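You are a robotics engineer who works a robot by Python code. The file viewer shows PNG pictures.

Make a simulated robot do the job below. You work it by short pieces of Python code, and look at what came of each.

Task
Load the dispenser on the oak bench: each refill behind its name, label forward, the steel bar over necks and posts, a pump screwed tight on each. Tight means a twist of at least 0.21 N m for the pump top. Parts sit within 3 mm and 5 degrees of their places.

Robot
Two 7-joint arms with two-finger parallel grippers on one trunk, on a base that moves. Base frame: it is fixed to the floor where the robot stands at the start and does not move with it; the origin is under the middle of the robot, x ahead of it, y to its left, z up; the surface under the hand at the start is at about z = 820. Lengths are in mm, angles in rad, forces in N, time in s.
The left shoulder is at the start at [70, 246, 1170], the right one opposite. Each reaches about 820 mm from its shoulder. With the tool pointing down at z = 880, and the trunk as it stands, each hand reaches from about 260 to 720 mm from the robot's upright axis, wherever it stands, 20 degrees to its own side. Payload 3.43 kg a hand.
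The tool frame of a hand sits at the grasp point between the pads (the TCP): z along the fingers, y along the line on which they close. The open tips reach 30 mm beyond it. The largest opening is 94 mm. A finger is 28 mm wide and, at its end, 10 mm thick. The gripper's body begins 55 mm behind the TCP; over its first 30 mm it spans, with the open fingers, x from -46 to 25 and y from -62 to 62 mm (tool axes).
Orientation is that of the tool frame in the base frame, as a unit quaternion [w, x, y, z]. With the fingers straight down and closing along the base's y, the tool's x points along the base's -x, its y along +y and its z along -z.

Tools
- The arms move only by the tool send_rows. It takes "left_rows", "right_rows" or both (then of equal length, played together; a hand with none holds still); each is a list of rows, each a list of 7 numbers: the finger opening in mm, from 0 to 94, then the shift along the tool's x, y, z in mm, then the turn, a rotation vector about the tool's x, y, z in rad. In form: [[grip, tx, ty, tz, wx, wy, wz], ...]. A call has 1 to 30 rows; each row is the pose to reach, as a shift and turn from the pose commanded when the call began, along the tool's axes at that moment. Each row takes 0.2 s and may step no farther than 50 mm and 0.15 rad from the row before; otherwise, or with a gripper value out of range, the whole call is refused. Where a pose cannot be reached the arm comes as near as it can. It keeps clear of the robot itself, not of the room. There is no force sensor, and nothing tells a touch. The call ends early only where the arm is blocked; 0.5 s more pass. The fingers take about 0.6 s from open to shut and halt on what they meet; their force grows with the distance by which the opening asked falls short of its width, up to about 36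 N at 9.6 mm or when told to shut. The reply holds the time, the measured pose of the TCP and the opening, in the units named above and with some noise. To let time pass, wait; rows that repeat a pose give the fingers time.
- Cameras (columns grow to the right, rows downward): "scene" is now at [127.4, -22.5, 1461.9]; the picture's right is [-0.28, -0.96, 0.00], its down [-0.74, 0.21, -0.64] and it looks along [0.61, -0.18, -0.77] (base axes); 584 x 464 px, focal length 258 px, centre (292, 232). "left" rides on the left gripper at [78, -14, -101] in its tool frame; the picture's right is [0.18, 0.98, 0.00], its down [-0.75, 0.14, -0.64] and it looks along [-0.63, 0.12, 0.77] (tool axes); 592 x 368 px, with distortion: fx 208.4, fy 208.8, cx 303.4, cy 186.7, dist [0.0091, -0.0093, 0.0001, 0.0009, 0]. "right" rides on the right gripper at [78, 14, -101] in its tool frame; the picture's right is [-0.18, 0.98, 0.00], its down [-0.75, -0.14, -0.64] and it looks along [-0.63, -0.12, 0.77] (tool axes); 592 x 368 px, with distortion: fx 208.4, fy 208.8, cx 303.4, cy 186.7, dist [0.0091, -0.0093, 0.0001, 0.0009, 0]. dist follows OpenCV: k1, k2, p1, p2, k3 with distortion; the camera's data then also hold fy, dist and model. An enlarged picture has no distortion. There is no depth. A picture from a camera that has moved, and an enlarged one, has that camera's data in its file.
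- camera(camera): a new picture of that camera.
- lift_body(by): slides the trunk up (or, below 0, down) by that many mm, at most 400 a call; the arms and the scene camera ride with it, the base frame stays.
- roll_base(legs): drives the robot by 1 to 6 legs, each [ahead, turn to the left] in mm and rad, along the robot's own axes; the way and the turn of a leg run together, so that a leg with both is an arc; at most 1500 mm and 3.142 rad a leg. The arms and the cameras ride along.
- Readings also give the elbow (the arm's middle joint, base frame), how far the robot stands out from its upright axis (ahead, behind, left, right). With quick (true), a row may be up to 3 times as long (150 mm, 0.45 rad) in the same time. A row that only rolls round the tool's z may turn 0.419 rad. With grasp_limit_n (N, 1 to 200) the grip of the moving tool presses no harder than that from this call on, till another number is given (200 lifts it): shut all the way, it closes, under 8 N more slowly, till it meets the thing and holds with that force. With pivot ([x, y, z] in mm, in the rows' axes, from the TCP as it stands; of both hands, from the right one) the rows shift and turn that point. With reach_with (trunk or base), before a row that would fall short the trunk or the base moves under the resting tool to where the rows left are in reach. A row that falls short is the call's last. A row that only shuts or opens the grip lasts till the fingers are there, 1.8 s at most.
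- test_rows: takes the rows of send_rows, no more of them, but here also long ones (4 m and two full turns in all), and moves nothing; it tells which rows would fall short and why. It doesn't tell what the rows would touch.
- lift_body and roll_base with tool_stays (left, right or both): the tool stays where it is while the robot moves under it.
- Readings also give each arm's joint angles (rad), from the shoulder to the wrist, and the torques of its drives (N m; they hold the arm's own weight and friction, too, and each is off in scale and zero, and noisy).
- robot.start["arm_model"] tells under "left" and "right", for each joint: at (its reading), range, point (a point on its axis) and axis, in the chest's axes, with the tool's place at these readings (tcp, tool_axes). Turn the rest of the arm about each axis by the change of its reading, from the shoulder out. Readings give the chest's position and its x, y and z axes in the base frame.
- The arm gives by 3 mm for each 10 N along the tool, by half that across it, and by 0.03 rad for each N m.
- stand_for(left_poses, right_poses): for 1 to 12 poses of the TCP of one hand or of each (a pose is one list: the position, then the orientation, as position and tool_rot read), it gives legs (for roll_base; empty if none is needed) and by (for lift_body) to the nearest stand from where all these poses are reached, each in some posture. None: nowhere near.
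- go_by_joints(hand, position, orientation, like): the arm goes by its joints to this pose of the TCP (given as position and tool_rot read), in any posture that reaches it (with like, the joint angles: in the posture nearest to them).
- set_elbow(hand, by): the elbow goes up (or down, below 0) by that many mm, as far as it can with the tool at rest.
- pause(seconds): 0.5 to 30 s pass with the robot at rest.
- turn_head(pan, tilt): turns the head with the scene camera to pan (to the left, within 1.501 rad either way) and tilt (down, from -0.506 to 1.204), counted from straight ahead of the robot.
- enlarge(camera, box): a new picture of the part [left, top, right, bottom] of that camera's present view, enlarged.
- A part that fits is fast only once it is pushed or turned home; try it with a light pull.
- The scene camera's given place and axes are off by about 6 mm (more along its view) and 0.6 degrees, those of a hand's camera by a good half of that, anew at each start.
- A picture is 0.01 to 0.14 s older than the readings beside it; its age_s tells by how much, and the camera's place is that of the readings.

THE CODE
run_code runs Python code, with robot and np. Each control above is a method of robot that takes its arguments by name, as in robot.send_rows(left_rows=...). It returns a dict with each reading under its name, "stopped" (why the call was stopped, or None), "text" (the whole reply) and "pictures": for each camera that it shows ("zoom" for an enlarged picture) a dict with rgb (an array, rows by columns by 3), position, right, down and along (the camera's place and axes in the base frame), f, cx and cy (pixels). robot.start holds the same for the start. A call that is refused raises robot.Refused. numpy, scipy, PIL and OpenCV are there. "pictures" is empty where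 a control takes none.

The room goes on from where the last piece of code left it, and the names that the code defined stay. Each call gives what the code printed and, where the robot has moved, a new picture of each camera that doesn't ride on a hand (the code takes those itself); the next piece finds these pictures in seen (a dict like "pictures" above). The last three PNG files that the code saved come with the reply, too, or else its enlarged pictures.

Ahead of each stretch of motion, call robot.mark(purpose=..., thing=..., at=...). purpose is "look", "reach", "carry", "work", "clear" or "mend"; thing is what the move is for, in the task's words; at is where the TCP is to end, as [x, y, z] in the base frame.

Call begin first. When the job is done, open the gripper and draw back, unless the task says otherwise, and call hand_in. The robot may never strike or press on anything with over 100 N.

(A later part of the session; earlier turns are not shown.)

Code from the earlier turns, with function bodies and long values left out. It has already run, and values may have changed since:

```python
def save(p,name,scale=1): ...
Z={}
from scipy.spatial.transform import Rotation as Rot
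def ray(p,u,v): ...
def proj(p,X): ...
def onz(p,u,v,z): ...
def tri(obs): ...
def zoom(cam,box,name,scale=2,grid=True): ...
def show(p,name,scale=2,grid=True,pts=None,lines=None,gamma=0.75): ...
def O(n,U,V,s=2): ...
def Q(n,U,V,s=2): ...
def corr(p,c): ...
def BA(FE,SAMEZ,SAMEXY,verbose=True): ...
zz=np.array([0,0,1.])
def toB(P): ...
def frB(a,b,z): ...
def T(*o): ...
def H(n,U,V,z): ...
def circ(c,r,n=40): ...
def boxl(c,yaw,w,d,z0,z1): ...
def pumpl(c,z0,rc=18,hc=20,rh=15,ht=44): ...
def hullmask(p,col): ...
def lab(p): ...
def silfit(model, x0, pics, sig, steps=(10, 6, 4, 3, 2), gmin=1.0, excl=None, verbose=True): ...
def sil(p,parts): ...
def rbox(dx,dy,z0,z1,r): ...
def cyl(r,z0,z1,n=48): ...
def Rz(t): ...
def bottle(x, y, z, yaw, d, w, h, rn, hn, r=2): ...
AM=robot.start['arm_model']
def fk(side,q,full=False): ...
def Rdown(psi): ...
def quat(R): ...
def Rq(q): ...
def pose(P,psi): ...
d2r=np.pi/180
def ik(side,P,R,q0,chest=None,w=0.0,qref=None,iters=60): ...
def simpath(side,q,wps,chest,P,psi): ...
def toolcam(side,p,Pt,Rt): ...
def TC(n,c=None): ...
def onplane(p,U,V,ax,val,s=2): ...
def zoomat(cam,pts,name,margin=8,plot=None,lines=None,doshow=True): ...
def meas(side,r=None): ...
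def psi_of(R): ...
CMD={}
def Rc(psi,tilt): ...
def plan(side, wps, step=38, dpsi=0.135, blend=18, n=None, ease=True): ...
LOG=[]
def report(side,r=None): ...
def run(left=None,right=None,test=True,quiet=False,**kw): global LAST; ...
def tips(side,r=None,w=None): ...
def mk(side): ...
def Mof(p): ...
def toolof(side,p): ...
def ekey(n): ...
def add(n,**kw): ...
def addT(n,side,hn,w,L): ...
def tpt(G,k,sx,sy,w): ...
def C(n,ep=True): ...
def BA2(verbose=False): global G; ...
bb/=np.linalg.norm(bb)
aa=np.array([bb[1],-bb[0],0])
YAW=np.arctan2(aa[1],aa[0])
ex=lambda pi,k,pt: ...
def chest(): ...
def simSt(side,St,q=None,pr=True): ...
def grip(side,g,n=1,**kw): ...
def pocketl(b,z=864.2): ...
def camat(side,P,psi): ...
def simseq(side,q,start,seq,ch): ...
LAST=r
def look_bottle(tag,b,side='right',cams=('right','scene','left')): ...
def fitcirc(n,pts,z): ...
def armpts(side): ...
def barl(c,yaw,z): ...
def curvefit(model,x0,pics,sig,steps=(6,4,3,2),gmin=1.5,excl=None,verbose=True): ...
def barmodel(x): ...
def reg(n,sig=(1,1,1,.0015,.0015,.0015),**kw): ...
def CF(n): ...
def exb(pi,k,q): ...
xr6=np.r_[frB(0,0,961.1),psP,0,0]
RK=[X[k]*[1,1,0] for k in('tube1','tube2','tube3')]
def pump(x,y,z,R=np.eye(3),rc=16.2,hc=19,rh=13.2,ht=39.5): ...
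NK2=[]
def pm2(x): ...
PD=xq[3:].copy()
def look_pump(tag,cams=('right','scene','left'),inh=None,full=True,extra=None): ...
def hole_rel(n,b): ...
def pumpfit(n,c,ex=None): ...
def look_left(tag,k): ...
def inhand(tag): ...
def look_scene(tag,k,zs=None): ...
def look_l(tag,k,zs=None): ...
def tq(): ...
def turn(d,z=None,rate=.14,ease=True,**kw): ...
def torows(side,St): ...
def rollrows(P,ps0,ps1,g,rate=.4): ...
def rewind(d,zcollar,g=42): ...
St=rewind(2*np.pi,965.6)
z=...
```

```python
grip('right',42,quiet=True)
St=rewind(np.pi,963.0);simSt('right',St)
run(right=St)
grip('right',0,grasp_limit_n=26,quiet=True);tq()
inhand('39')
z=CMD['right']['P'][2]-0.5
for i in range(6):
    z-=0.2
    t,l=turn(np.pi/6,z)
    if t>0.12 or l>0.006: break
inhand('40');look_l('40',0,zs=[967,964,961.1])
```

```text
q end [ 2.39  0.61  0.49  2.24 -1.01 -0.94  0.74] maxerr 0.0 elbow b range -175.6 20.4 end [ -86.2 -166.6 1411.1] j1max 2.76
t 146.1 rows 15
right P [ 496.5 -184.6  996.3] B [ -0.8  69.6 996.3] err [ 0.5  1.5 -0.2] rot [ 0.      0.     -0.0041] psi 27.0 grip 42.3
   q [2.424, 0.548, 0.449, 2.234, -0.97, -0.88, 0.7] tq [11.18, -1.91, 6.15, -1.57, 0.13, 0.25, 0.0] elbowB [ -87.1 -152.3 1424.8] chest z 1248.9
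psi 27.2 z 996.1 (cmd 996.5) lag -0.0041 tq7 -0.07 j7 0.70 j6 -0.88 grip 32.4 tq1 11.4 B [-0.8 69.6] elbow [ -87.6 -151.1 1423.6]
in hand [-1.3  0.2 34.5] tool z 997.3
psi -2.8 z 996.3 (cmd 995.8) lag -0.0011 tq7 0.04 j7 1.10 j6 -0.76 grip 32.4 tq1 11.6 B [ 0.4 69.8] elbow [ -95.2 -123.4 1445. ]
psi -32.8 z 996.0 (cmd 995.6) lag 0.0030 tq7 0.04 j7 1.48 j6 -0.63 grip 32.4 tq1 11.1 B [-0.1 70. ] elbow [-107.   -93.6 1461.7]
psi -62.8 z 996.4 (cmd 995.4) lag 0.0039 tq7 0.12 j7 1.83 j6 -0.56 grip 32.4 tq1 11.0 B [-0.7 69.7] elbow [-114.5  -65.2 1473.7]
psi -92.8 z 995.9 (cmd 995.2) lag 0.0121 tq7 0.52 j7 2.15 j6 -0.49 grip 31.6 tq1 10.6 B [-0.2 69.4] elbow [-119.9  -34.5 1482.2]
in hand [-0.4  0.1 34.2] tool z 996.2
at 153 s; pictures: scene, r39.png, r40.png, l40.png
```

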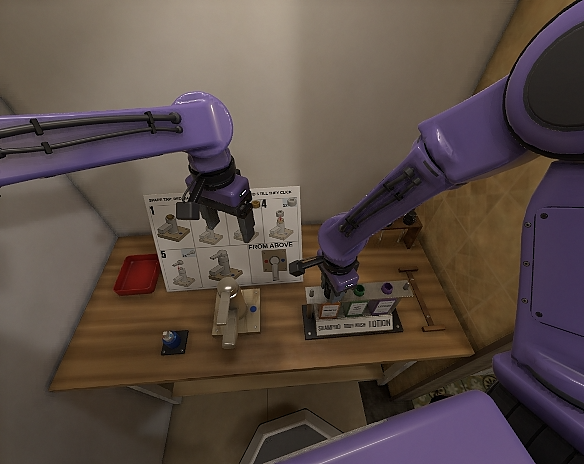

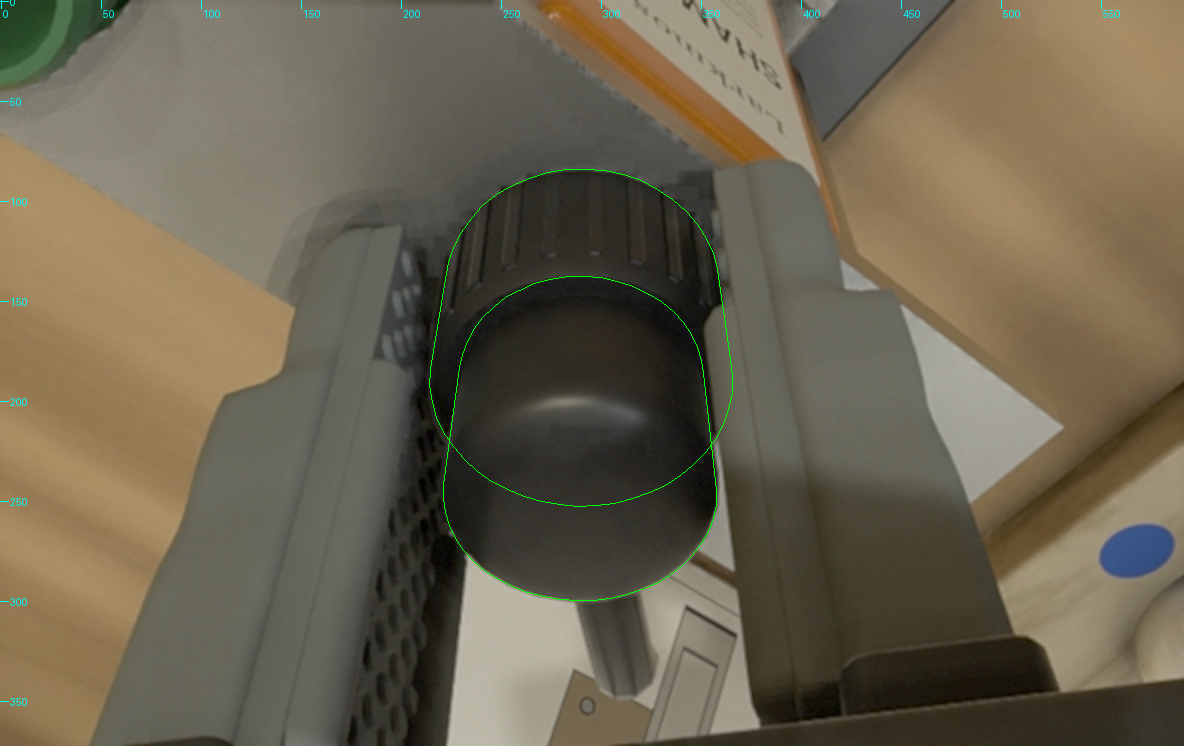

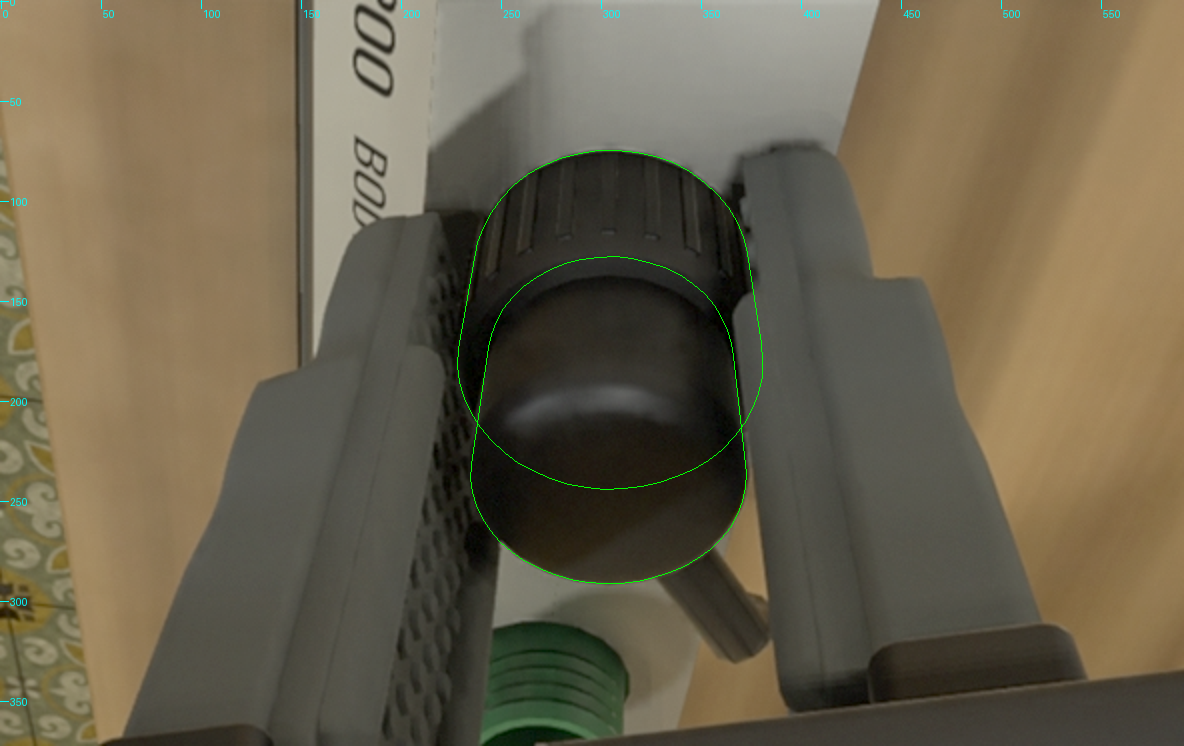

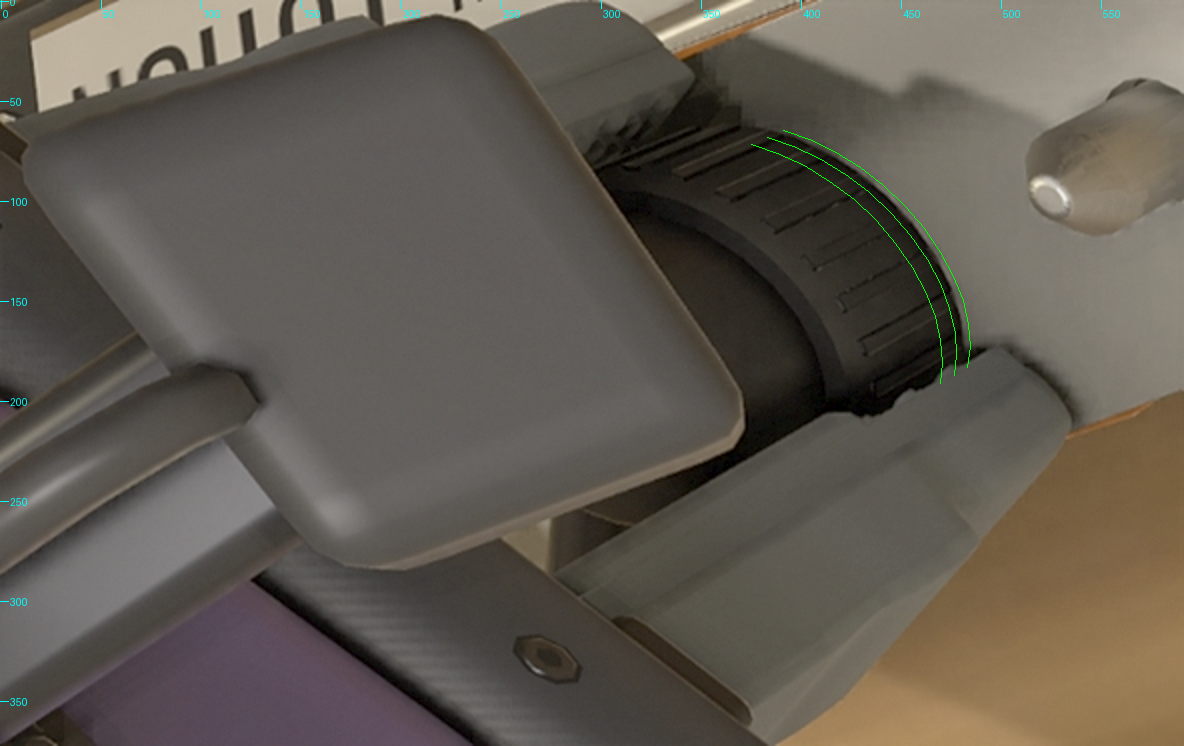

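```python
ch=chest();q0=np.array(LAST['right_joint angles']);c0=CMD['right']['P'].copy();ps=CMD['right']['psi'];print(np.degrees(ps))
for k,b in[(1,0),(2,-70)]:
  for up,dn in[(1.6,4.2),(2.6,4.2),(1.0,3.3)]:
    print('--- pump',k+1,up,dn)
    simseq('right',q0,(c0,ps),[('out',c0+[0,0,50],ps),('rack',RK[k]+[0,0,1045],YAW),('g',RK[k]+[0,0,972],YAW),('up',RK[k]+[0,0,1092],YAW),('over',frB(0,b,1128),YAW+up),('in',frB(0,b,1012),YAW+dn),('screw',frB(0,b,1000),YAW-2.3),('lift',frB(0,b,1040),YAW-2.3),('rew',frB(0,b,1040),YAW+dn-.2),('dn',frB(0,b,1000),YAW+dn-.2)],ch)
```

```text
-92.80242676374571
--- pump 2 1.6 4.2
out       [ 2.74  0.17  0.25  2.26 -0.3  -0.66  2.2 ] err 0 elbow [-155.  -65. 1502.] min b -64.9
rack      [ 2.19  0.78  0.43  1.23 -0.5  -1.37  0.64] err 0 elbow [ -74. -205. 1352.] min b -207.8
g         [ 2.02  0.76  0.45  1.19 -0.55 -1.2   0.57] err 0 elbow [ -57. -197. 1319.] min b -203.1
up        [ 2.28  0.78  0.42  1.23 -0.45 -1.48  0.67] err 0 elbow [ -84. -206. 1370.] min b -205.9
over      [ 2.62  1.18  0.69  2.3  -0.69 -1.74  0.07] err 0 elbow [-166. -290. 1350.] min b -290.2
in        [ 2.05  1.26  0.9   2.31 -1.14 -1.58 -2.52] err 0 elbow [-141. -293. 1285.] min b -295.2
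screw     [ 2.67  0.06 -0.01  2.31 -0.02 -0.42  2.68] err 0 elbow [-141.  -36. 1493.] min b -293.0
lift      [ 2.81  0.03 -0.02  2.33  0.09 -0.56  2.66] err 0 elbow [-177.  -38. 1513.] min b -37.6
rew       [ 2.25  1.24  0.79  2.33 -1.03 -1.6  -2.33] err 0 elbow [-146. -293. 1305.] min b -292.8
dn        [ 2.14  1.21  0.76  2.31 -1.17 -1.48 -2.35] err 0 elbow [-136. -288. 1297.] min b -290.6
--- pump 2 2.6 4.2
out       [ 2.74  0.17  0.25  2.26 -0.3  -0.66  2.2 ] err 0 elbow [-155.  -65. 1502.] min b -64.9
rack      [ 2.19  0.78  0.43  1.23 -0.5  -1.37  0.64] err 0 elbow [ -74. -205. 1352.] min b -207.8
g         [ 2.02  0.76  0.45  1.19 -0.55 -1.2   0.57] err 0 elbow [ -57. -197. 1319.] min b -203.1
up        [ 2.28  0.78  0.42  1.23 -0.45 -1.48  0.67] err 0 elbow [ -84. -206. 1370.] min b -205.9
over      [ 2.57  1.2   0.75  2.3  -0.69 -1.77 -0.91] err 0 elbow [-164. -292. 1342.] min b -292.3
in        [ 2.11  1.24  0.84  2.31 -1.14 -1.55 -2.53] err 0 elbow [-140. -292. 1291.] min b -294.7
screw     [ 2.67  0.06 -0.01  2.31 -0.02 -0.42  2.68] err 0 elbow [-141.  -36. 1493.] min b -291.4
lift      [ 2.81  0.03 -0.02  2.33  0.09 -0.56  2.66] err 0 elbow [-177.  -38. 1513.] min b -37.6
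rew       [ 2.25  1.24  0.79  2.33 -1.03 -1.6  -2.33] err 0 elbow [-146. -293. 1305.] min b -292.8
dn        [ 2.14  1.21  0.76  2.31 -1.17 -1.48 -2.35] err 0 elbow [-136. -288. 1297.] min b -290.6
--- pump 2 1.0 3.3
out       [ 2.74  0.17  0.25  2.26 -0.3  -0.66  2.2 ] err 0 elbow [-155.  -65. 1502.] min b -64.9
rack      [ 2.19  0.78  0.43  1.23 -0.5  -1.37  0.64] err 0 elbow [ -74. -205. 1352.] min b -207.8
g         [ 2.02  0.76  0.45  1.19 -0.55 -1.2   0.57] err 0 elbow [ -57. -197. 1319.] min b -203.1
up        [ 2.28  0.78  0.42  1.23 -0.45 -1.48  0.67] err 0 elbow [ -84. -206. 1370.] min b -205.9
over      [ 2.64  1.17  0.67  2.3  -0.69 -1.73  0.66] err 0 elbow [-167. -289. 1352.] min b -289.4
in        [ 2.09  1.25  0.86  2.31 -1.14 -1.56 -1.63] err 0 elbow [-140. -292. 1289.] min b -294.4
screw     [ 2.67  0.06 -0.01  2.31 -0.02 -0.42  2.68] err 0 elbow [-141.  -36. 1493.] min b -291.9
lift      [ 2.81  0.03 -0.02  2.33  0.09 -0.56  2.66] err 0 elbow [-177.  -38. 1513.] min b -37.7
rew       [ 2.34  1.21  0.7   2.33 -1.03 -1.55 -1.45] err 0 elbow [-146. -290. 1317.] min b -289.5
dn        [ 2.23  1.18  0.67  2.31 -1.17 -1.43 -1.47] err 0 elbow [-134. -284. 1310.] min b -287.0
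--- pump 3 1.6 4.2
out       [ 2.74  0.17  0.25  2.26 -0.3  -0.66  2.2 ] err 0 elbow [-155.  -65. 1502.] min b -64.9
rack      [ 2.18  0.86  0.4   1.12 -0.48 -1.42  0.49] err 0 elbow [ -84. -225. 1340.] min b -231.1
g         [ 1.99  0.85  0.43  1.07 -0.51 -1.25  0.41] err 0 elbow [ -68. -218. 1307.] min b -223.5
up        [ 2.27  0.86  0.39  1.11 -0.44 -1.53  0.54] err 0 elbow [ -92. -226. 1357.] min b -225.7
over      [ 2.62  1.53  0.74  2.31 -0.67 -2.12  0.11] err 0 elbow [-209. -328. 1265.] min b -327.8
in        [ 2.4   1.55  0.57  2.33 -1.15 -1.73 -2.69] err 0 elbow [-209. -328. 1249.] min b -329.7
screw     [ 2.71  0.25 -0.2   2.32 -0.28 -0.43  2.68] err 45 elbow [-145.  -99. 1492.] min b -328.4
lift      [ 2.85  0.21 -0.22  2.34 -0.14 -0.57  2.63] err 0 elbow [-181.  -95. 1512.] min b -97.3
rew       [ 2.95  0.88 -0.1   2.34 -0.91 -1.08 -2.84] err 11 elbow [-192. -260. 1422.] min b -259.6
dn        [ 2.83  1.   -0.05  2.32 -1.11 -1.08 -2.74] err 0 elbow [-176. -276. 1388.] min b -276.5
--- pump 3 2.6 4.2
out       [ 2.74  0.17  0.25  2.26 -0.3  -0.66  2.2 ] err 0 elbow [-155.  -65. 1502.] min b -64.9
rack      [ 2.18  0.86  0.4   1.12 -0.48 -1.42  0.49] err 0 elbow [ -84. -225. 1340.] min b -231.1
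g         [ 1.99  0.85  0.43  1.07 -0.51 -1.25  0.41] err 0 elbow [ -68. -218. 1307.] min b -223.5
up        [ 2.27  0.86  0.39  1.11 -0.44 -1.53  0.54] err 0 elbow [ -92. -226. 1357.] min b -225.7
over      [ 2.62  1.54  0.75  2.31 -0.67 -2.12 -0.89] err 0 elbow [-209. -328. 1265.] min b -327.8
in        [ 2.41  1.55  0.57  2.33 -1.15 -1.73 -2.69] err 0 elbow [-209. -328. 1249.] min b -329.7
screw     [ 2.71  0.25 -0.2   2.32 -0.28 -0.43  2.68] err 44 elbow [-145.  -99. 1492.] min b -328.4
lift      [ 2.85  0.21 -0.22  2.34 -0.14 -0.57  2.63] err 0 elbow [-181.  -95. 1512.] min b -97.3
rew       [ 2.95  0.88 -0.1   2.34 -0.91 -1.08 -2.84] err 11 elbow [-192. -260. 1422.] min b -259.6
dn        [ 2.83  1.   -0.05  2.32 -1.11 -1.08 -2.74] err 0 elbow [-176. -276. 1388.] min b -276.5
--- pump 3 1.0 3.3
out       [ 2.74  0.17  0.25  2.26 -0.3  -0.66  2.2 ] err 0 elbow [-155.  -65. 1502.] min b -64.9
rack      [ 2.18  0.86  0.4   1.12 -0.48 -1.42  0.49] err 0 elbow [ -84. -225. 1340.] min b -231.1
g         [ 1.99  0.85  0.43  1.07 -0.51 -1.25  0.41] err 0 elbow [ -68. -218. 1307.] min b -223.5
up        [ 2.27  0.86  0.39  1.11 -0.44 -1.53  0.54] err 0 elbow [ -92. -226. 1357.] min b -225.7
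over      [ 2.63  1.53  0.74  2.31 -0.67 -2.12  0.71] err 0 elbow [-209. -328. 1265.] min b -327.8
in        [ 2.41  1.55  0.57  2.33 -1.15 -1.73 -1.79] err 0 elbow [-209. -328. 1249.] min b -329.7
screw     [ 2.71  0.25 -0.2   2.32 -0.28 -0.43  2.68] err 48 elbow [-145.  -99. 1492.] min b -328.4
lift      [ 2.85  0.21 -0.22  2.34 -0.14 -0.57  2.63] err 0 elbow [-181.  -95. 1512.] min b -97.3
rew       [ 2.91  0.48 -0.16  2.34 -0.59 -0.72 -2.33] err 0 elbow [-187. -169. 1491.] min b -169.3
dn        [ 2.75  0.43 -0.16  2.32 -0.65 -0.53 -2.36] err 0 elbow [-150. -148. 1480.] min b -157.9
at 153 s; pictures: none, as the robot has not moved
```

```python
def family(side,P,R,q0,ch,n=60):
    # walk the null space both ways, ignoring the last joint's limits
    cp,cR=ch;Pl=cR.T@(np.array(P)-cp);Rl=cR.T@R;rng=np.array(AM[side]['range']);out=[]
    def fix(q):
        for it in range(30):
            p,r,pts,axs=fk(side,q,True);e=np.r_[(Pl-p)/200,Rot.from_matrix(Rl@r.T).as_rotvec()];J=np.r_[np.cross(axs,p-pts).T/200,axs.T]
            dq=J.T@np.linalg.solve(J@J.T+1e-6*np.eye(6),e);dq*=min(1,.3/(abs(dq).max()+1e-9));q=q+dq
            if abs(dq).max()<1e-5: break
        return q,J,pts
    for sg in(1,-1):
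        q,J,pts=fix(np.array(q0,float));v=None;o=[]
        for i in range(n):
            nv=np.linalg.svd(J)[2][-1]
            nv=nv*sg*np.sign(nv[1]) if v is None else nv*np.sign(nv@v);v=nv
            o.append(np.r_[q,toB((pts@cR.T+cp)[3])]);q,J,pts=fix(q+.08*nv)
        out=o[::-1] if sg==1 else out+o[1:]
    out=np.array(out);ok=((out[:,:6]>rng[:6,0])&(out[:,:6]<rng[:6,1])).all(1)
    return out,ok
for b,z in[(0,1126),(-70,1126),(0,1045),(-70,1045)]:
    out,ok=family('right',frB(0,b,z),Rdown(YAW),[2.7,.6,.3,2.3,-.6,-1.1,1.4],ch,n=34)
    print('b',b,'z',z)
    for o,k in list(zip(out,ok))[::4]: print('  ',o[:7].round(2),o[7:].round(0),k)
```

```text
b 0 z 1126
   [ 1.55  1.3   1.82  2.3  -0.67 -2.17  1.97] [-143. -297. 1255.] True
   [ 1.76  1.31  1.6   2.3  -0.68 -2.09  1.91] [-147. -299. 1270.] True
   [ 1.97  1.31  1.38  2.3  -0.69 -2.02  1.87] [-150. -299. 1285.] True
   [ 2.18  1.29  1.15  2.3  -0.7  -1.94  1.81] [-154. -298. 1301.] True
   [ 2.39  1.25  0.94  2.3  -0.7  -1.86  1.76] [-158. -296. 1320.] True
   [ 2.59  1.19  0.73  2.3  -0.7  -1.75  1.68] [-164. -292. 1344.] True
   [ 2.76  1.1   0.53  2.3  -0.69 -1.62  1.59] [-173. -282. 1375.] True
   [ 2.89  0.96  0.38  2.3  -0.65 -1.47  1.47] [-184. -264. 1412.] True
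   [ 2.97  0.79  0.26  2.3  -0.58 -1.3   1.32] [-197. -236. 1450.] False
   [ 3.02  0.62  0.17  2.3  -0.47 -1.16  1.15] [-211. -201. 1483.] False
   [ 3.05  0.45  0.11  2.3  -0.32 -1.04  0.97] [-223. -162. 1508.] False
   [ 3.07  0.29  0.06  2.3  -0.15 -0.96  0.78] [-234. -121. 1524.] False
   [ 3.07  0.14  0.01  2.3   0.04 -0.91  0.58] [-243.  -80. 1534.] False
   [ 3.07 -0.01 -0.03  2.3   0.25 -0.89  0.39] [-250.  -40. 1536.] False
   [ 3.06 -0.15 -0.08  2.3   0.47 -0.91  0.22] [-256.   -0. 1533.] False
   [ 3.05 -0.3  -0.12  2.3   0.69 -0.96  0.05] [-261.   41. 1523.] False
   [ 3.02 -0.46 -0.18  2.3   0.91 -1.05 -0.08] [-265.   82. 1506.] False
b -70 z 1126
   [ 2.05  1.55  1.31  2.32 -0.67 -2.14  1.72] [-208. -328. 1260.] True
   [ 2.28  1.54  1.08  2.32 -0.67 -2.13  1.72] [-208. -328. 1261.] True
   [ 2.51  1.54  0.86  2.32 -0.67 -2.12  1.71] [-208. -328. 1263.] True
   [ 2.73  1.53  0.63  2.32 -0.68 -2.11  1.7 ] [-209. -328. 1266.] True
   [ 2.95  1.51  0.4   2.32 -0.68 -2.08  1.68] [-210. -328. 1272.] True
   [ 3.15  1.45  0.18  2.32 -0.69 -2.    1.63] [-214. -327. 1289.] False
   [ 3.24  1.31  0.05  2.32 -0.7  -1.82  1.5 ] [-223. -321. 1329.] False
   [ 3.25  1.12 -0.01  2.32 -0.68 -1.61  1.35] [-232. -304. 1377.] False
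   [ 3.24  0.93 -0.06  2.32 -0.63 -1.42  1.2 ] [-241. -278. 1423.] False
   [ 3.22  0.74 -0.09  2.32 -0.54 -1.25  1.03] [-248. -243. 1462.] False
   [ 3.19  0.56 -0.13  2.32 -0.42 -1.11  0.85] [-252. -203. 1494.] False
   [ 3.17  0.39 -0.17  2.32 -0.26 -1.    0.67] [-254. -161. 1516.] False
   [ 3.14  0.24 -0.2   2.32 -0.08 -0.93  0.47] [-255. -118. 1529.] False
   [ 3.1   0.09 -0.24  2.32  0.12 -0.9   0.28] [-254.  -77. 1536.] False
   [ 3.07 -0.05 -0.28  2.32  0.33 -0.89  0.09] [-251.  -37. 1536.] False
   [ 3.02 -0.19 -0.33  2.32  0.55 -0.92 -0.08] [-248.    4. 1530.] False
   [ 2.97 -0.33 -0.39  2.32  0.77 -0.99 -0.23] [-242.   45. 1518.] True
b 0 z 1045
   [ 1.34  1.33  1.76  2.33 -1.01 -1.93  1.82] [-150. -301. 1233.] True
   [ 1.56  1.33  1.53  2.33 -1.01 -1.86  1.79] [-149. -301. 1247.] True
   [ 1.78  1.32  1.31  2.33 -1.02 -1.8   1.76] [-148. -300. 1262.] True
   [ 1.99  1.3   1.09  2.33 -1.02 -1.73  1.73] [-148. -298. 1279.] True
   [ 2.2   1.26  0.87  2.33 -1.01 -1.64  1.69] [-147. -295. 1299.] True
   [ 2.39  1.19  0.66  2.33 -1.01 -1.53  1.64] [-147. -288. 1325.] True
   [ 2.56  1.08  0.47  2.33 -0.98 -1.39  1.56] [-148. -275. 1359.] True
   [ 2.68  0.93  0.32  2.33 -0.94 -1.21  1.46] [-150. -252. 1399.] True
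   [ 2.75  0.75  0.22  2.33 -0.86 -1.03  1.34] [-154. -219. 1438.] True
   [ 2.79  0.58  0.15  2.33 -0.74 -0.87  1.18] [-159. -181. 1469.] True
   [ 2.81  0.42  0.09  2.33 -0.58 -0.74  1.  ] [-164. -142. 1491.] True
   [ 2.82  0.28  0.05  2.33 -0.39 -0.65  0.81] [-170. -107. 1504.] True
   [ 2.82  0.17  0.01  2.33 -0.18 -0.6   0.61] [-175.  -74. 1512.] True
   [ 2.82  0.06 -0.02  2.33  0.04 -0.58  0.41] [-180.  -45. 1515.] True
   [ 2.82 -0.05 -0.04  2.33  0.27 -0.58  0.21] [-185.  -16. 1515.] True
   [ 2.81 -0.16 -0.08  2.33  0.51 -0.6   0.03] [-190.   14. 1511.] True
   [ 2.8  -0.28 -0.11  2.33  0.74 -0.66 -0.14] [-196.   46. 1503.] True
b -70 z 1045
   [ 2.01  1.57  1.08  2.34 -1.02 -1.86  1.56] [-213. -330. 1248.] True
   [ 2.23  1.57  0.86  2.34 -1.02 -1.86  1.56] [-213. -330. 1248.] True
   [ 2.46  1.57  0.63  2.34 -1.02 -1.86  1.56] [-213. -330. 1248.] True
   [ 2.69  1.57  0.4   2.34 -1.02 -1.86  1.56] [-213. -330. 1249.] True
   [ 2.91  1.57  0.18  2.34 -1.02 -1.86  1.56] [-213. -330. 1249.] True
   [ 3.07  1.51  0.    2.34 -1.02 -1.79  1.53] [-212. -329. 1264.] False
   [ 3.06  1.32 -0.03  2.34 -1.01 -1.56  1.43] [-209. -320. 1318.] False
   [ 3.03  1.12 -0.06  2.34 -0.98 -1.34  1.31] [-205. -300. 1370.] False
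   [ 3.    0.93 -0.09  2.34 -0.91 -1.14  1.19] [-201. -269. 1416.] False
   [ 2.97  0.74 -0.12  2.34 -0.81 -0.95  1.04] [-197. -232. 1454.] False
   [ 2.94  0.57 -0.15  2.34 -0.67 -0.8   0.88] [-193. -192. 1481.] True
   [ 2.92  0.42 -0.17  2.34 -0.5  -0.69  0.69] [-190. -154. 1499.] True
   [ 2.89  0.29 -0.2   2.34 -0.3  -0.62  0.49] [-187. -120. 1509.] True
   [ 2.87  0.18 -0.22  2.34 -0.08 -0.58  0.29] [-185.  -89. 1515.] True
   [ 2.84  0.08 -0.25  2.34  0.14 -0.57  0.09] [-183.  -59. 1516.] True
   [ 2.81 -0.02 -0.28  2.34  0.37 -0.58 -0.11] [-182.  -30. 1515.] True
   [ 2.78 -0.13 -0.31  2.34  0.61 -0.62 -0.29] [-180.    1. 1510.] True
at 153 s; pictures: none, as the robot has not moved
```

```python
ax0=np.array(LAST['robot x, y, heading'][:2]);hd=LAST['robot x, y, heading'][2];lat=np.array([np.sin(hd),-np.cos(hd)])
for r in LOG[-60:]:
    e=(np.array(r['right_elbow'][:2])-ax0)@lat
    if e>400: print('elbow right %.0f stands out %.0f -> %.0f'%(e,r['stands out'][3],r['stands out'][3]-e),toB(r['right_elbow']))
def tiltpose(N,h,th,psi,az=0.):
    # pump's axis through the neck's mouth N; TCP h along the axis from it; top leaning th away from the robot
    d=np.cos(az)*aa+np.sin(az)*bb;rv=np.cross(zz,d)*th;Rt=Rot.from_rotvec(rv).as_matrix()
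    return N+Rt@zz*h,Rt@Rdown(psi),rv[:2]
for k,th in[(1,10),(2,13)]:
  for h,t in[(146,th),(120,th*.72),(95,th*.4),(70,0)]:
    P,R,_=tiltpose(NK2[k],h,t*d2r,YAW)
    out,ok=family('right',P,R,[2.7,.6,.3,2.3,-.6,-1.1,1.4],ch,n=34)
    print('neck',k+1,'h',h,'tilt',t,[(int(o[8]),round(o[0],2),round(o[6],2)) for o in out[::4] if -230<o[8]<40])
```

```text
elbow right 401 stands out 536 -> 135 [ -76.  -164.  1396.3]
elbow right 411 stands out 538 -> 127 [ -60.8 -171.7 1368.7]
elbow right 411 stands out 537 -> 126 [ -60.8 -171.7 1368.7]
elbow right 416 stands out 491 -> 75 [-153.5 -195.7 1456. ]
elbow right 447 stands out 525 -> 78 [ -85.1 -213.2 1360.8]
elbow right 448 stands out 525 -> 77 [ -84.6 -214.5 1358.2]
elbow right 401 stands out 473 -> 72 [ -90.3 -167.1 1416.4]
elbow right 459 stands out 533 -> 74 [ -84.3 -225.1 1334.3]
elbow right 459 stands out 532 -> 73 [ -84.3 -225.1 1334.3]
elbow right 429 stands out 505 -> 76 [ -80.9 -193.9 1381.3]
elbow right 462 stands out 538 -> 76 [ -78.6 -227.  1316.6]
elbow right 462 stands out 538 -> 76 [ -78.6 -227.  1316.6]
elbow right 456 stands out 529 -> 73 [ -79.3 -220.7 1341.3]
elbow right 436 stands out 512 -> 76 [ -83.2 -201.4 1371.9]
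elbow right 409 stands out 484 -> 75 [ -83.4 -173.5 1403.7]
neck 2 h 146 tilt 10 [(-218, np.float64(2.77), np.float64(1.23)), (-184, np.float64(2.83), np.float64(1.06)), (-144, np.float64(2.87), np.float64(0.88)), (-102, np.float64(2.88), np.float64(0.7)), (-58, np.float64(2.89), np.float64(0.52)), (-14, np.float64(2.88), np.float64(0.35)), (29, np.float64(2.86), np.float64(0.19))]
neck 2 h 120 tilt 7.199999999999999 [(-223, np.float64(2.77), np.float64(1.25)), (-188, np.float64(2.83), np.float64(1.09)), (-149, np.float64(2.86), np.float64(0.91)), (-108, np.float64(2.88), np.float64(0.72)), (-67, np.float64(2.88), np.float64(0.53)), (-26, np.float64(2.88), np.float64(0.35)), (14, np.float64(2.86), np.float64(0.18))]
neck 2 h 95 tilt 4.0 [(-224, np.float64(2.77), np.float64(1.28)), (-188, np.float64(2.82), np.float64(1.12)), (-149, np.float64(2.85), np.float64(0.94)), (-111, np.float64(2.86), np.float64(0.75)), (-73, np.float64(2.86), np.float64(0.56)), (-37, np.float64(2.86), np.float64(0.37)), (0, np.float64(2.85), np.float64(0.19)), (36, np.float64(2.84), np.float64(0.02))]
neck 2 h 70 tilt 0 [(-219, np.float64(2.76), np.float64(1.33)), (-181, np.float64(2.8), np.float64(1.18)), (-143, np.float64(2.82), np.float64(1.0)), (-107, np.float64(2.83), np.float64(0.81)), (-74, np.float64(2.83), np.float64(0.61)), (-44, np.float64(2.83), np.float64(0.41)), (-14, np.float64(2.83), np.float64(0.21)), (15, np.float64(2.82), np.float64(0.03))]
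neck 3 h 146 tilt 13 [(-216, np.float64(2.91), np.float64(0.95)), (-176, np.float64(2.91), np.float64(0.77)), (-132, np.float64(2.9), np.float64(0.59)), (-87, np.float64(2.87), np.float64(0.41)), (-41, np.float64(2.83), np.float64(0.23)), (3, np.float64(2.78), np.float64(0.08))]
neck 3 h 120 tilt 9.36 [(-227, np.float64(2.95), np.float64(0.97)), (-187, np.float64(2.94), np.float64(0.79)), (-145, np.float64(2.92), np.float64(0.61)), (-102, np.float64(2.9), np.float64(0.42)), (-59, np.float64(2.86), np.float64(0.24)), (-17, np.float64(2.82), np.float64(0.07)), (24, np.float64(2.77), np.float64(-0.09))]
neck 3 h 95 tilt 5.2 [(-194, np.float64(2.96), np.float64(0.82)), (-153, np.float64(2.93), np.float64(0.64)), (-113, np.float64(2.91), np.float64(0.44)), (-75, np.float64(2.88), np.float64(0.25)), (-37, np.float64(2.85), np.float64(0.07)), (0, np.float64(2.81), np.float64(-0.11)), (38, np.float64(2.76), np.float64(-0.26))]
neck 3 h 70 tilt 0 [(-192, np.float64(2.95), np.float64(0.88)), (-154, np.float64(2.93), np.float64(0.69)), (-119, np.float64(2.9), np.float64(0.49)), (-88, np.float64(2.88), np.float64(0.29)), (-58, np.float64(2.85), np.float64(0.09)), (-28, np.float64(2.82), np.float64(-0.1)), (2, np.float64(2.79), np.float64(-0.28))]
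at 153 s; pictures: none, as the robot has not moved
```

```python
robot.mark(purpose='clear',thing='pump on the shampoo',at=[float(NK2[0][0]),float(NK2[0][1]),1045])
grip('right',46,quiet=True)
c0=CMD['right']['P'].copy();ps=CMD['right']['psi']
St=plan('right',[(c0+[0,0,56],ps,46),(RK[1]+[-1.5,0,1048],YAW,52),(RK[1]+[-1.5,0,1018],YAW,52)],blend=9,dpsi=.14,step=34)
simSt('right',St);print(np.array([np.r_[toB(s[:3]),np.degrees(s[3])] for s in St]).round(0)[:6])
robot.mark(purpose='reach',thing='pump for the body wash',at=[float(RK[1][0]),float(RK[1][1]),972])
run(right=St)
def pm3(x): return pump(*x[:3],rc=PD[0],rh=PD[1],ht=PD[2])[:2]
def rackfit(n,k,x0=None,zs=.7):
    x0=np.r_[RK[k][:2],938.2] if x0 is None else x0
    zoomat('right',np.concatenate(pump(*x0)[:2]),n,margin=25,doshow=False)
    x=silfit(pm3,x0,[C(n)],[3,3,zs],steps=(12,8,6,4,3,2));Pt,Rt=toolof('right',Z[n])
    print(toB(x),'in tool',(Rt.T@(x-Pt)).round(1));show(C(n),n,lines=sil(C(n),pm3(x)),gamma=.6);return x,Pt,Rt
xq,Pt,Rt=rackfit('r41',1)
zoomat('scene',np.concatenate(barmodel(xr6)[:5]+[circ(NK2[0]+[0,0,30],30)]),'s41',margin=12,doshow=False);show(CF('s41'),'s41',lines=barmodel(xr6)[5:]+[circ(k,9.35) for k in NK2[1:]])
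zoomat('left',np.concatenate(barmodel(xr6)[:5]+[circ(NK2[0]+[0,0,30],30)]),'l41',margin=6,doshow=False);show(CF('l41'),'l41',lines=barmodel(xr6)[5:]+[circ(k,9.35) for k in NK2[1:]])
```

```text
q end [ 2.13  0.78  0.43  1.23 -0.53 -1.3   0.62] maxerr 0.0 elbow b range -210.0 -41.0 end [ -69.3 -205.  1341.4] j1max 2.74
[[  -1.   68. 1006.  -93.]
 [  -1.   68. 1029.  -93.]
 [   8.   60. 1051.  -90.]
 [  33.   37. 1051.  -83.]
 [  58.   14. 1050.  -75.]
 [  82.   -9. 1050.  -67.]]
t 157.1 rows 14
right P [ 637.3 -473.6 1017.4] B [ 234.3 -149.7 1017.4] err [ 0.5  0.5 -0.6] rot [ 0.0016 -0.0023 -0.0012] psi -21.1 grip 51.9
   q [2.142, 0.754, 0.387, 1.225, -0.485, -1.274, 0.588] tq [16.03, -4.0, 6.63, -3.27, 0.12, 0.27, 0.01] elbowB [ -66.1 -198.4 1346.9] chest z 1252.2
n 126 med 0.27
[ 234.9 -149.7  937.7] in tool [-0.9 -0.3 79.1]
at 157 s; pictures: scene, r41.png, s41.png, l41.png
```

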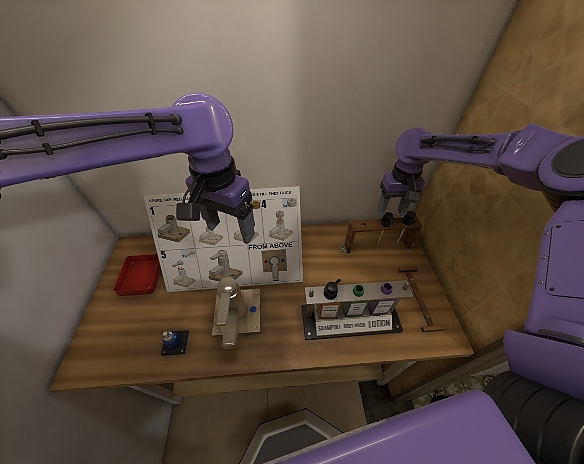

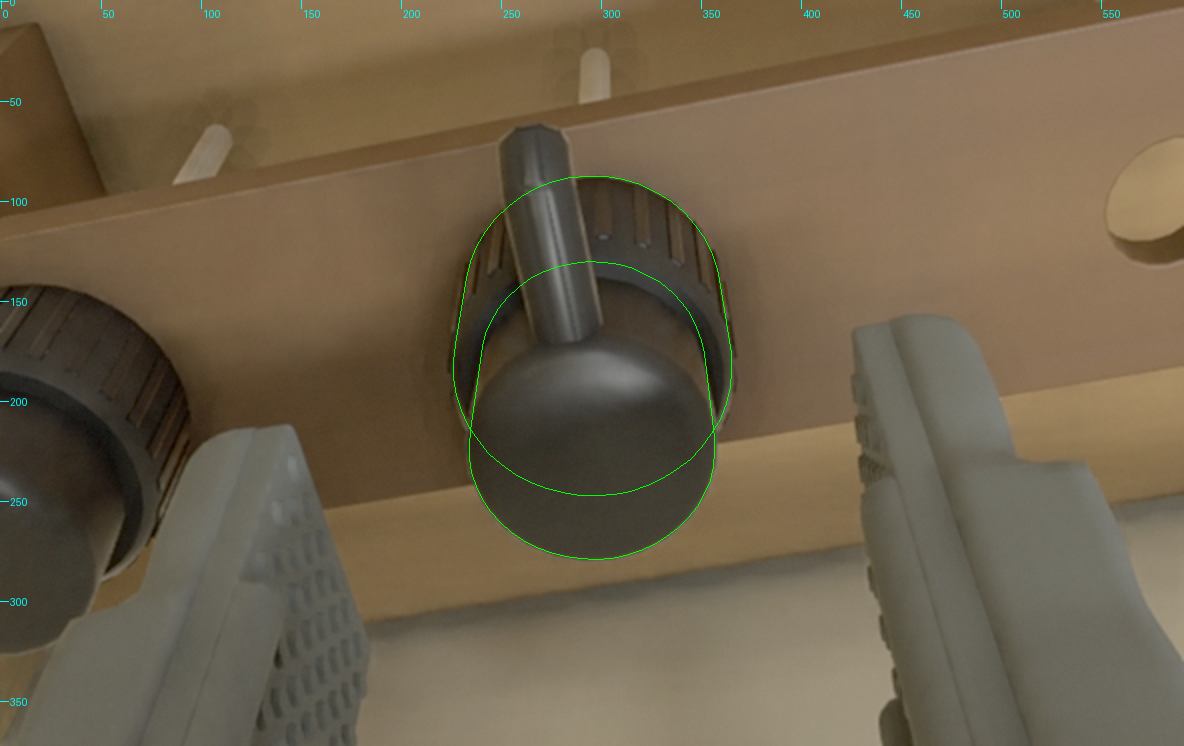

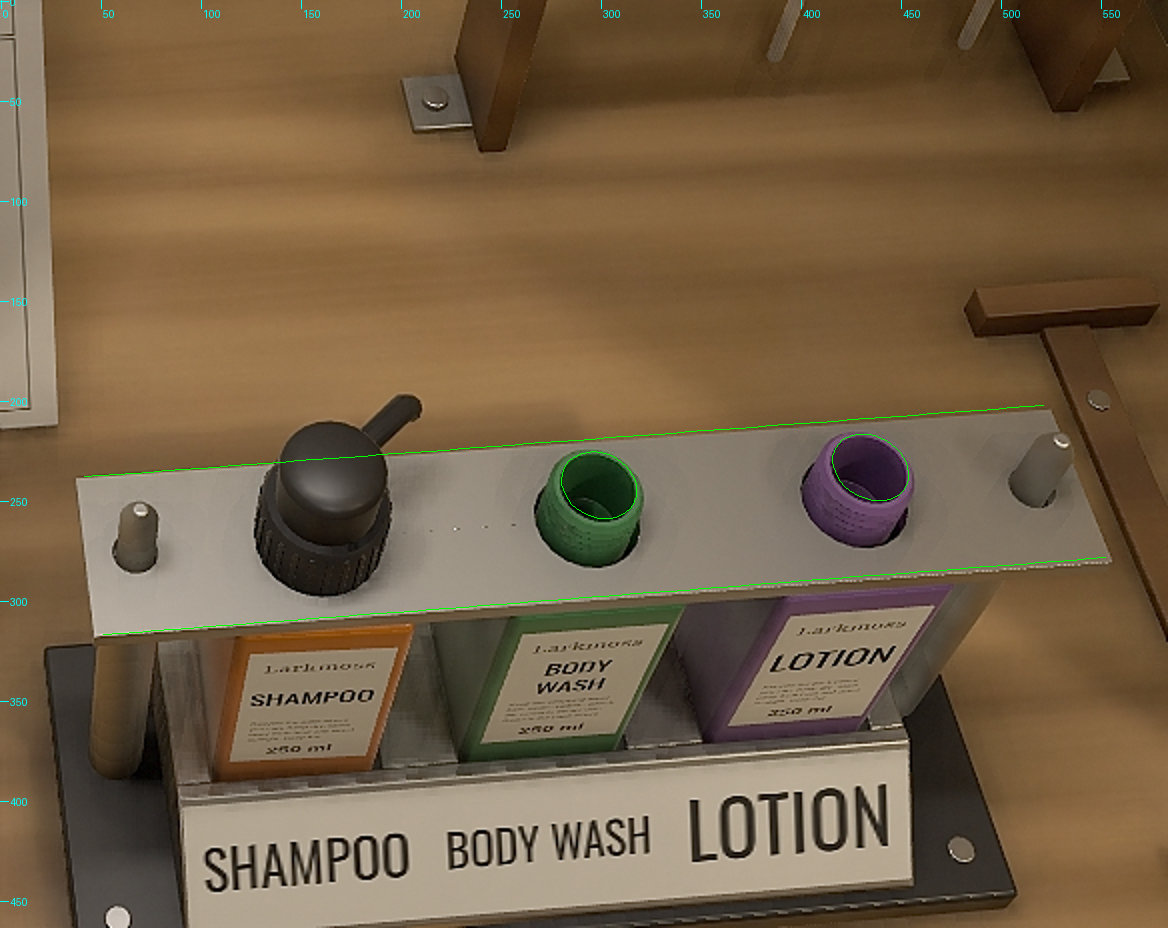

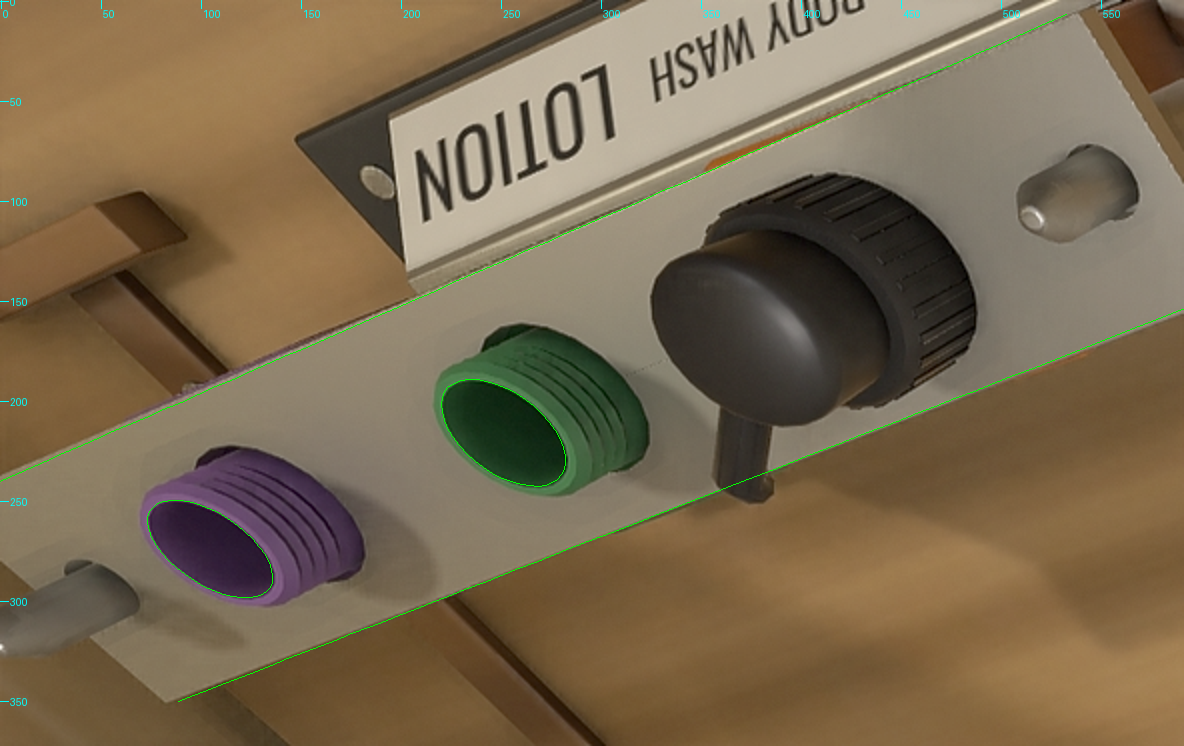

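```python
tp=CMD['right']['P']+(xq-Pt)+[0,0,34.3]
run(right=plan('right',[(tp,YAW,46)],step=16))
xq2,Pt,Rt=rackfit('r42',1,xq,zs=1.5);it=Rt.T@(xq2-Pt)
assert abs(it[0])<1.5 and abs(it[1])<2 and 32<it[2]<36.5
grip('right',0,grasp_limit_n=26)
xq3,Pt,Rt=rackfit('r43',1,xq2,zs=1.0);INH=Rt.T@(xq3-Pt)
def posture(P,R,bt,j7,q0=[2.7,.6,.3,2.3,-.6,-1.1,1.4]):
    out,ok=family('right',P,R,q0,chest(),n=40);i=np.argmin(abs(out[:,8]-bt)+1e3*(out[:,9]<1380));q=out[i,:7].copy()
    q[6]+=2*np.pi*np.round((j7-q[6])/(2*np.pi));return q,out[i,7:]
def jpath(qa,qb,inh=None,n=12):
    ch=chest()
    for s in np.linspace(0,1,n):
        q=qa+(qb-qa)*s;P,R,pts,axs=fk('right',q,True);P=ch[1]@P+ch[0];R=ch[1]@R
        print('  tcp',toB(P).round(0),'tilt %.1f'%np.degrees(np.arccos(-R[2,2])),'tip',toB(P+R@[0,0,137 if inh else 30]).round(0),'cam',toB(P+R@[95,14,-101]).round(0),'elbow',toB(ch[1]@pts[3]+ch[0]).round(0))
c0=CMD['right']['P'].copy()
Sup=plan('right',[(c0+[0,0,125],YAW,0)],step=26);qa=simSt('right',Sup)
for psi in(3.4,3.7,3.9):
    P,R,_=tiltpose(NK2[1],152,10*d2r,YAW+psi);q,e=posture(P,R,-165,-2.7);print(psi,q.round(2),e)
```

```text
t 158.8 rows 5
right P [ 638.5 -474.3  973.3] B [ 235.7 -149.9  973.3] err [0.8 0.2 0.1] rot [ 0.002  -0.0004 -0.0012] psi -21.1 grip 45.6
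   q [2.028, 0.731, 0.398, 1.182, -0.494, -1.182, 0.541] tq [15.95, -3.61, 6.29, -3.19, 0.15, 0.25, -0.03] elbowB [ -53.7 -190.6 1324. ] chest z 1252.2
n 143 med 0.35
[ 237.2 -150.7  938.6] in tool [ 0.2 -1.1 34.8]
t 159.7 rows 1
right P [ 638.6 -474.4  973.7] B [ 235.8 -150.   973.7] err [0.9 0.1 0.5] rot [ 0.002  -0.0004 -0.0012] psi -21.1 grip 32.0
   q [2.028, 0.731, 0.396, 1.182, -0.492, -1.183, 0.541] tq [16.4, -3.41, 6.29, -3.33, 0.23, 0.1, 0.01] elbowB [ -55.4 -189.9 1327.3] chest z 1252.2
n 124 med 0.3
[ 237.3 -149.7  939.6] in tool [ 0.3 -0.  34.2]
q end [ 2.31  0.74  0.36  1.23 -0.4  -1.46  0.64] maxerr 0.0 elbow b range -200.2 -193.1 end [ -84.1 -200.1 1380.1] j1max 2.31
3.4 [ 2.85  0.51  0.18  2.08 -0.19 -1.29 -2.42] [-174.4 -165.7 1489.1]
3.7 [ 2.85  0.51  0.18  2.08 -0.19 -1.29 -2.73] [-174.5 -165.2 1489.4]
3.9 [ 2.85  0.52  0.19  2.08 -0.2  -1.29 -2.91] [-173.8 -168.3 1487.5]
at 160 s; pictures: scene, r42.png, r43.png
```

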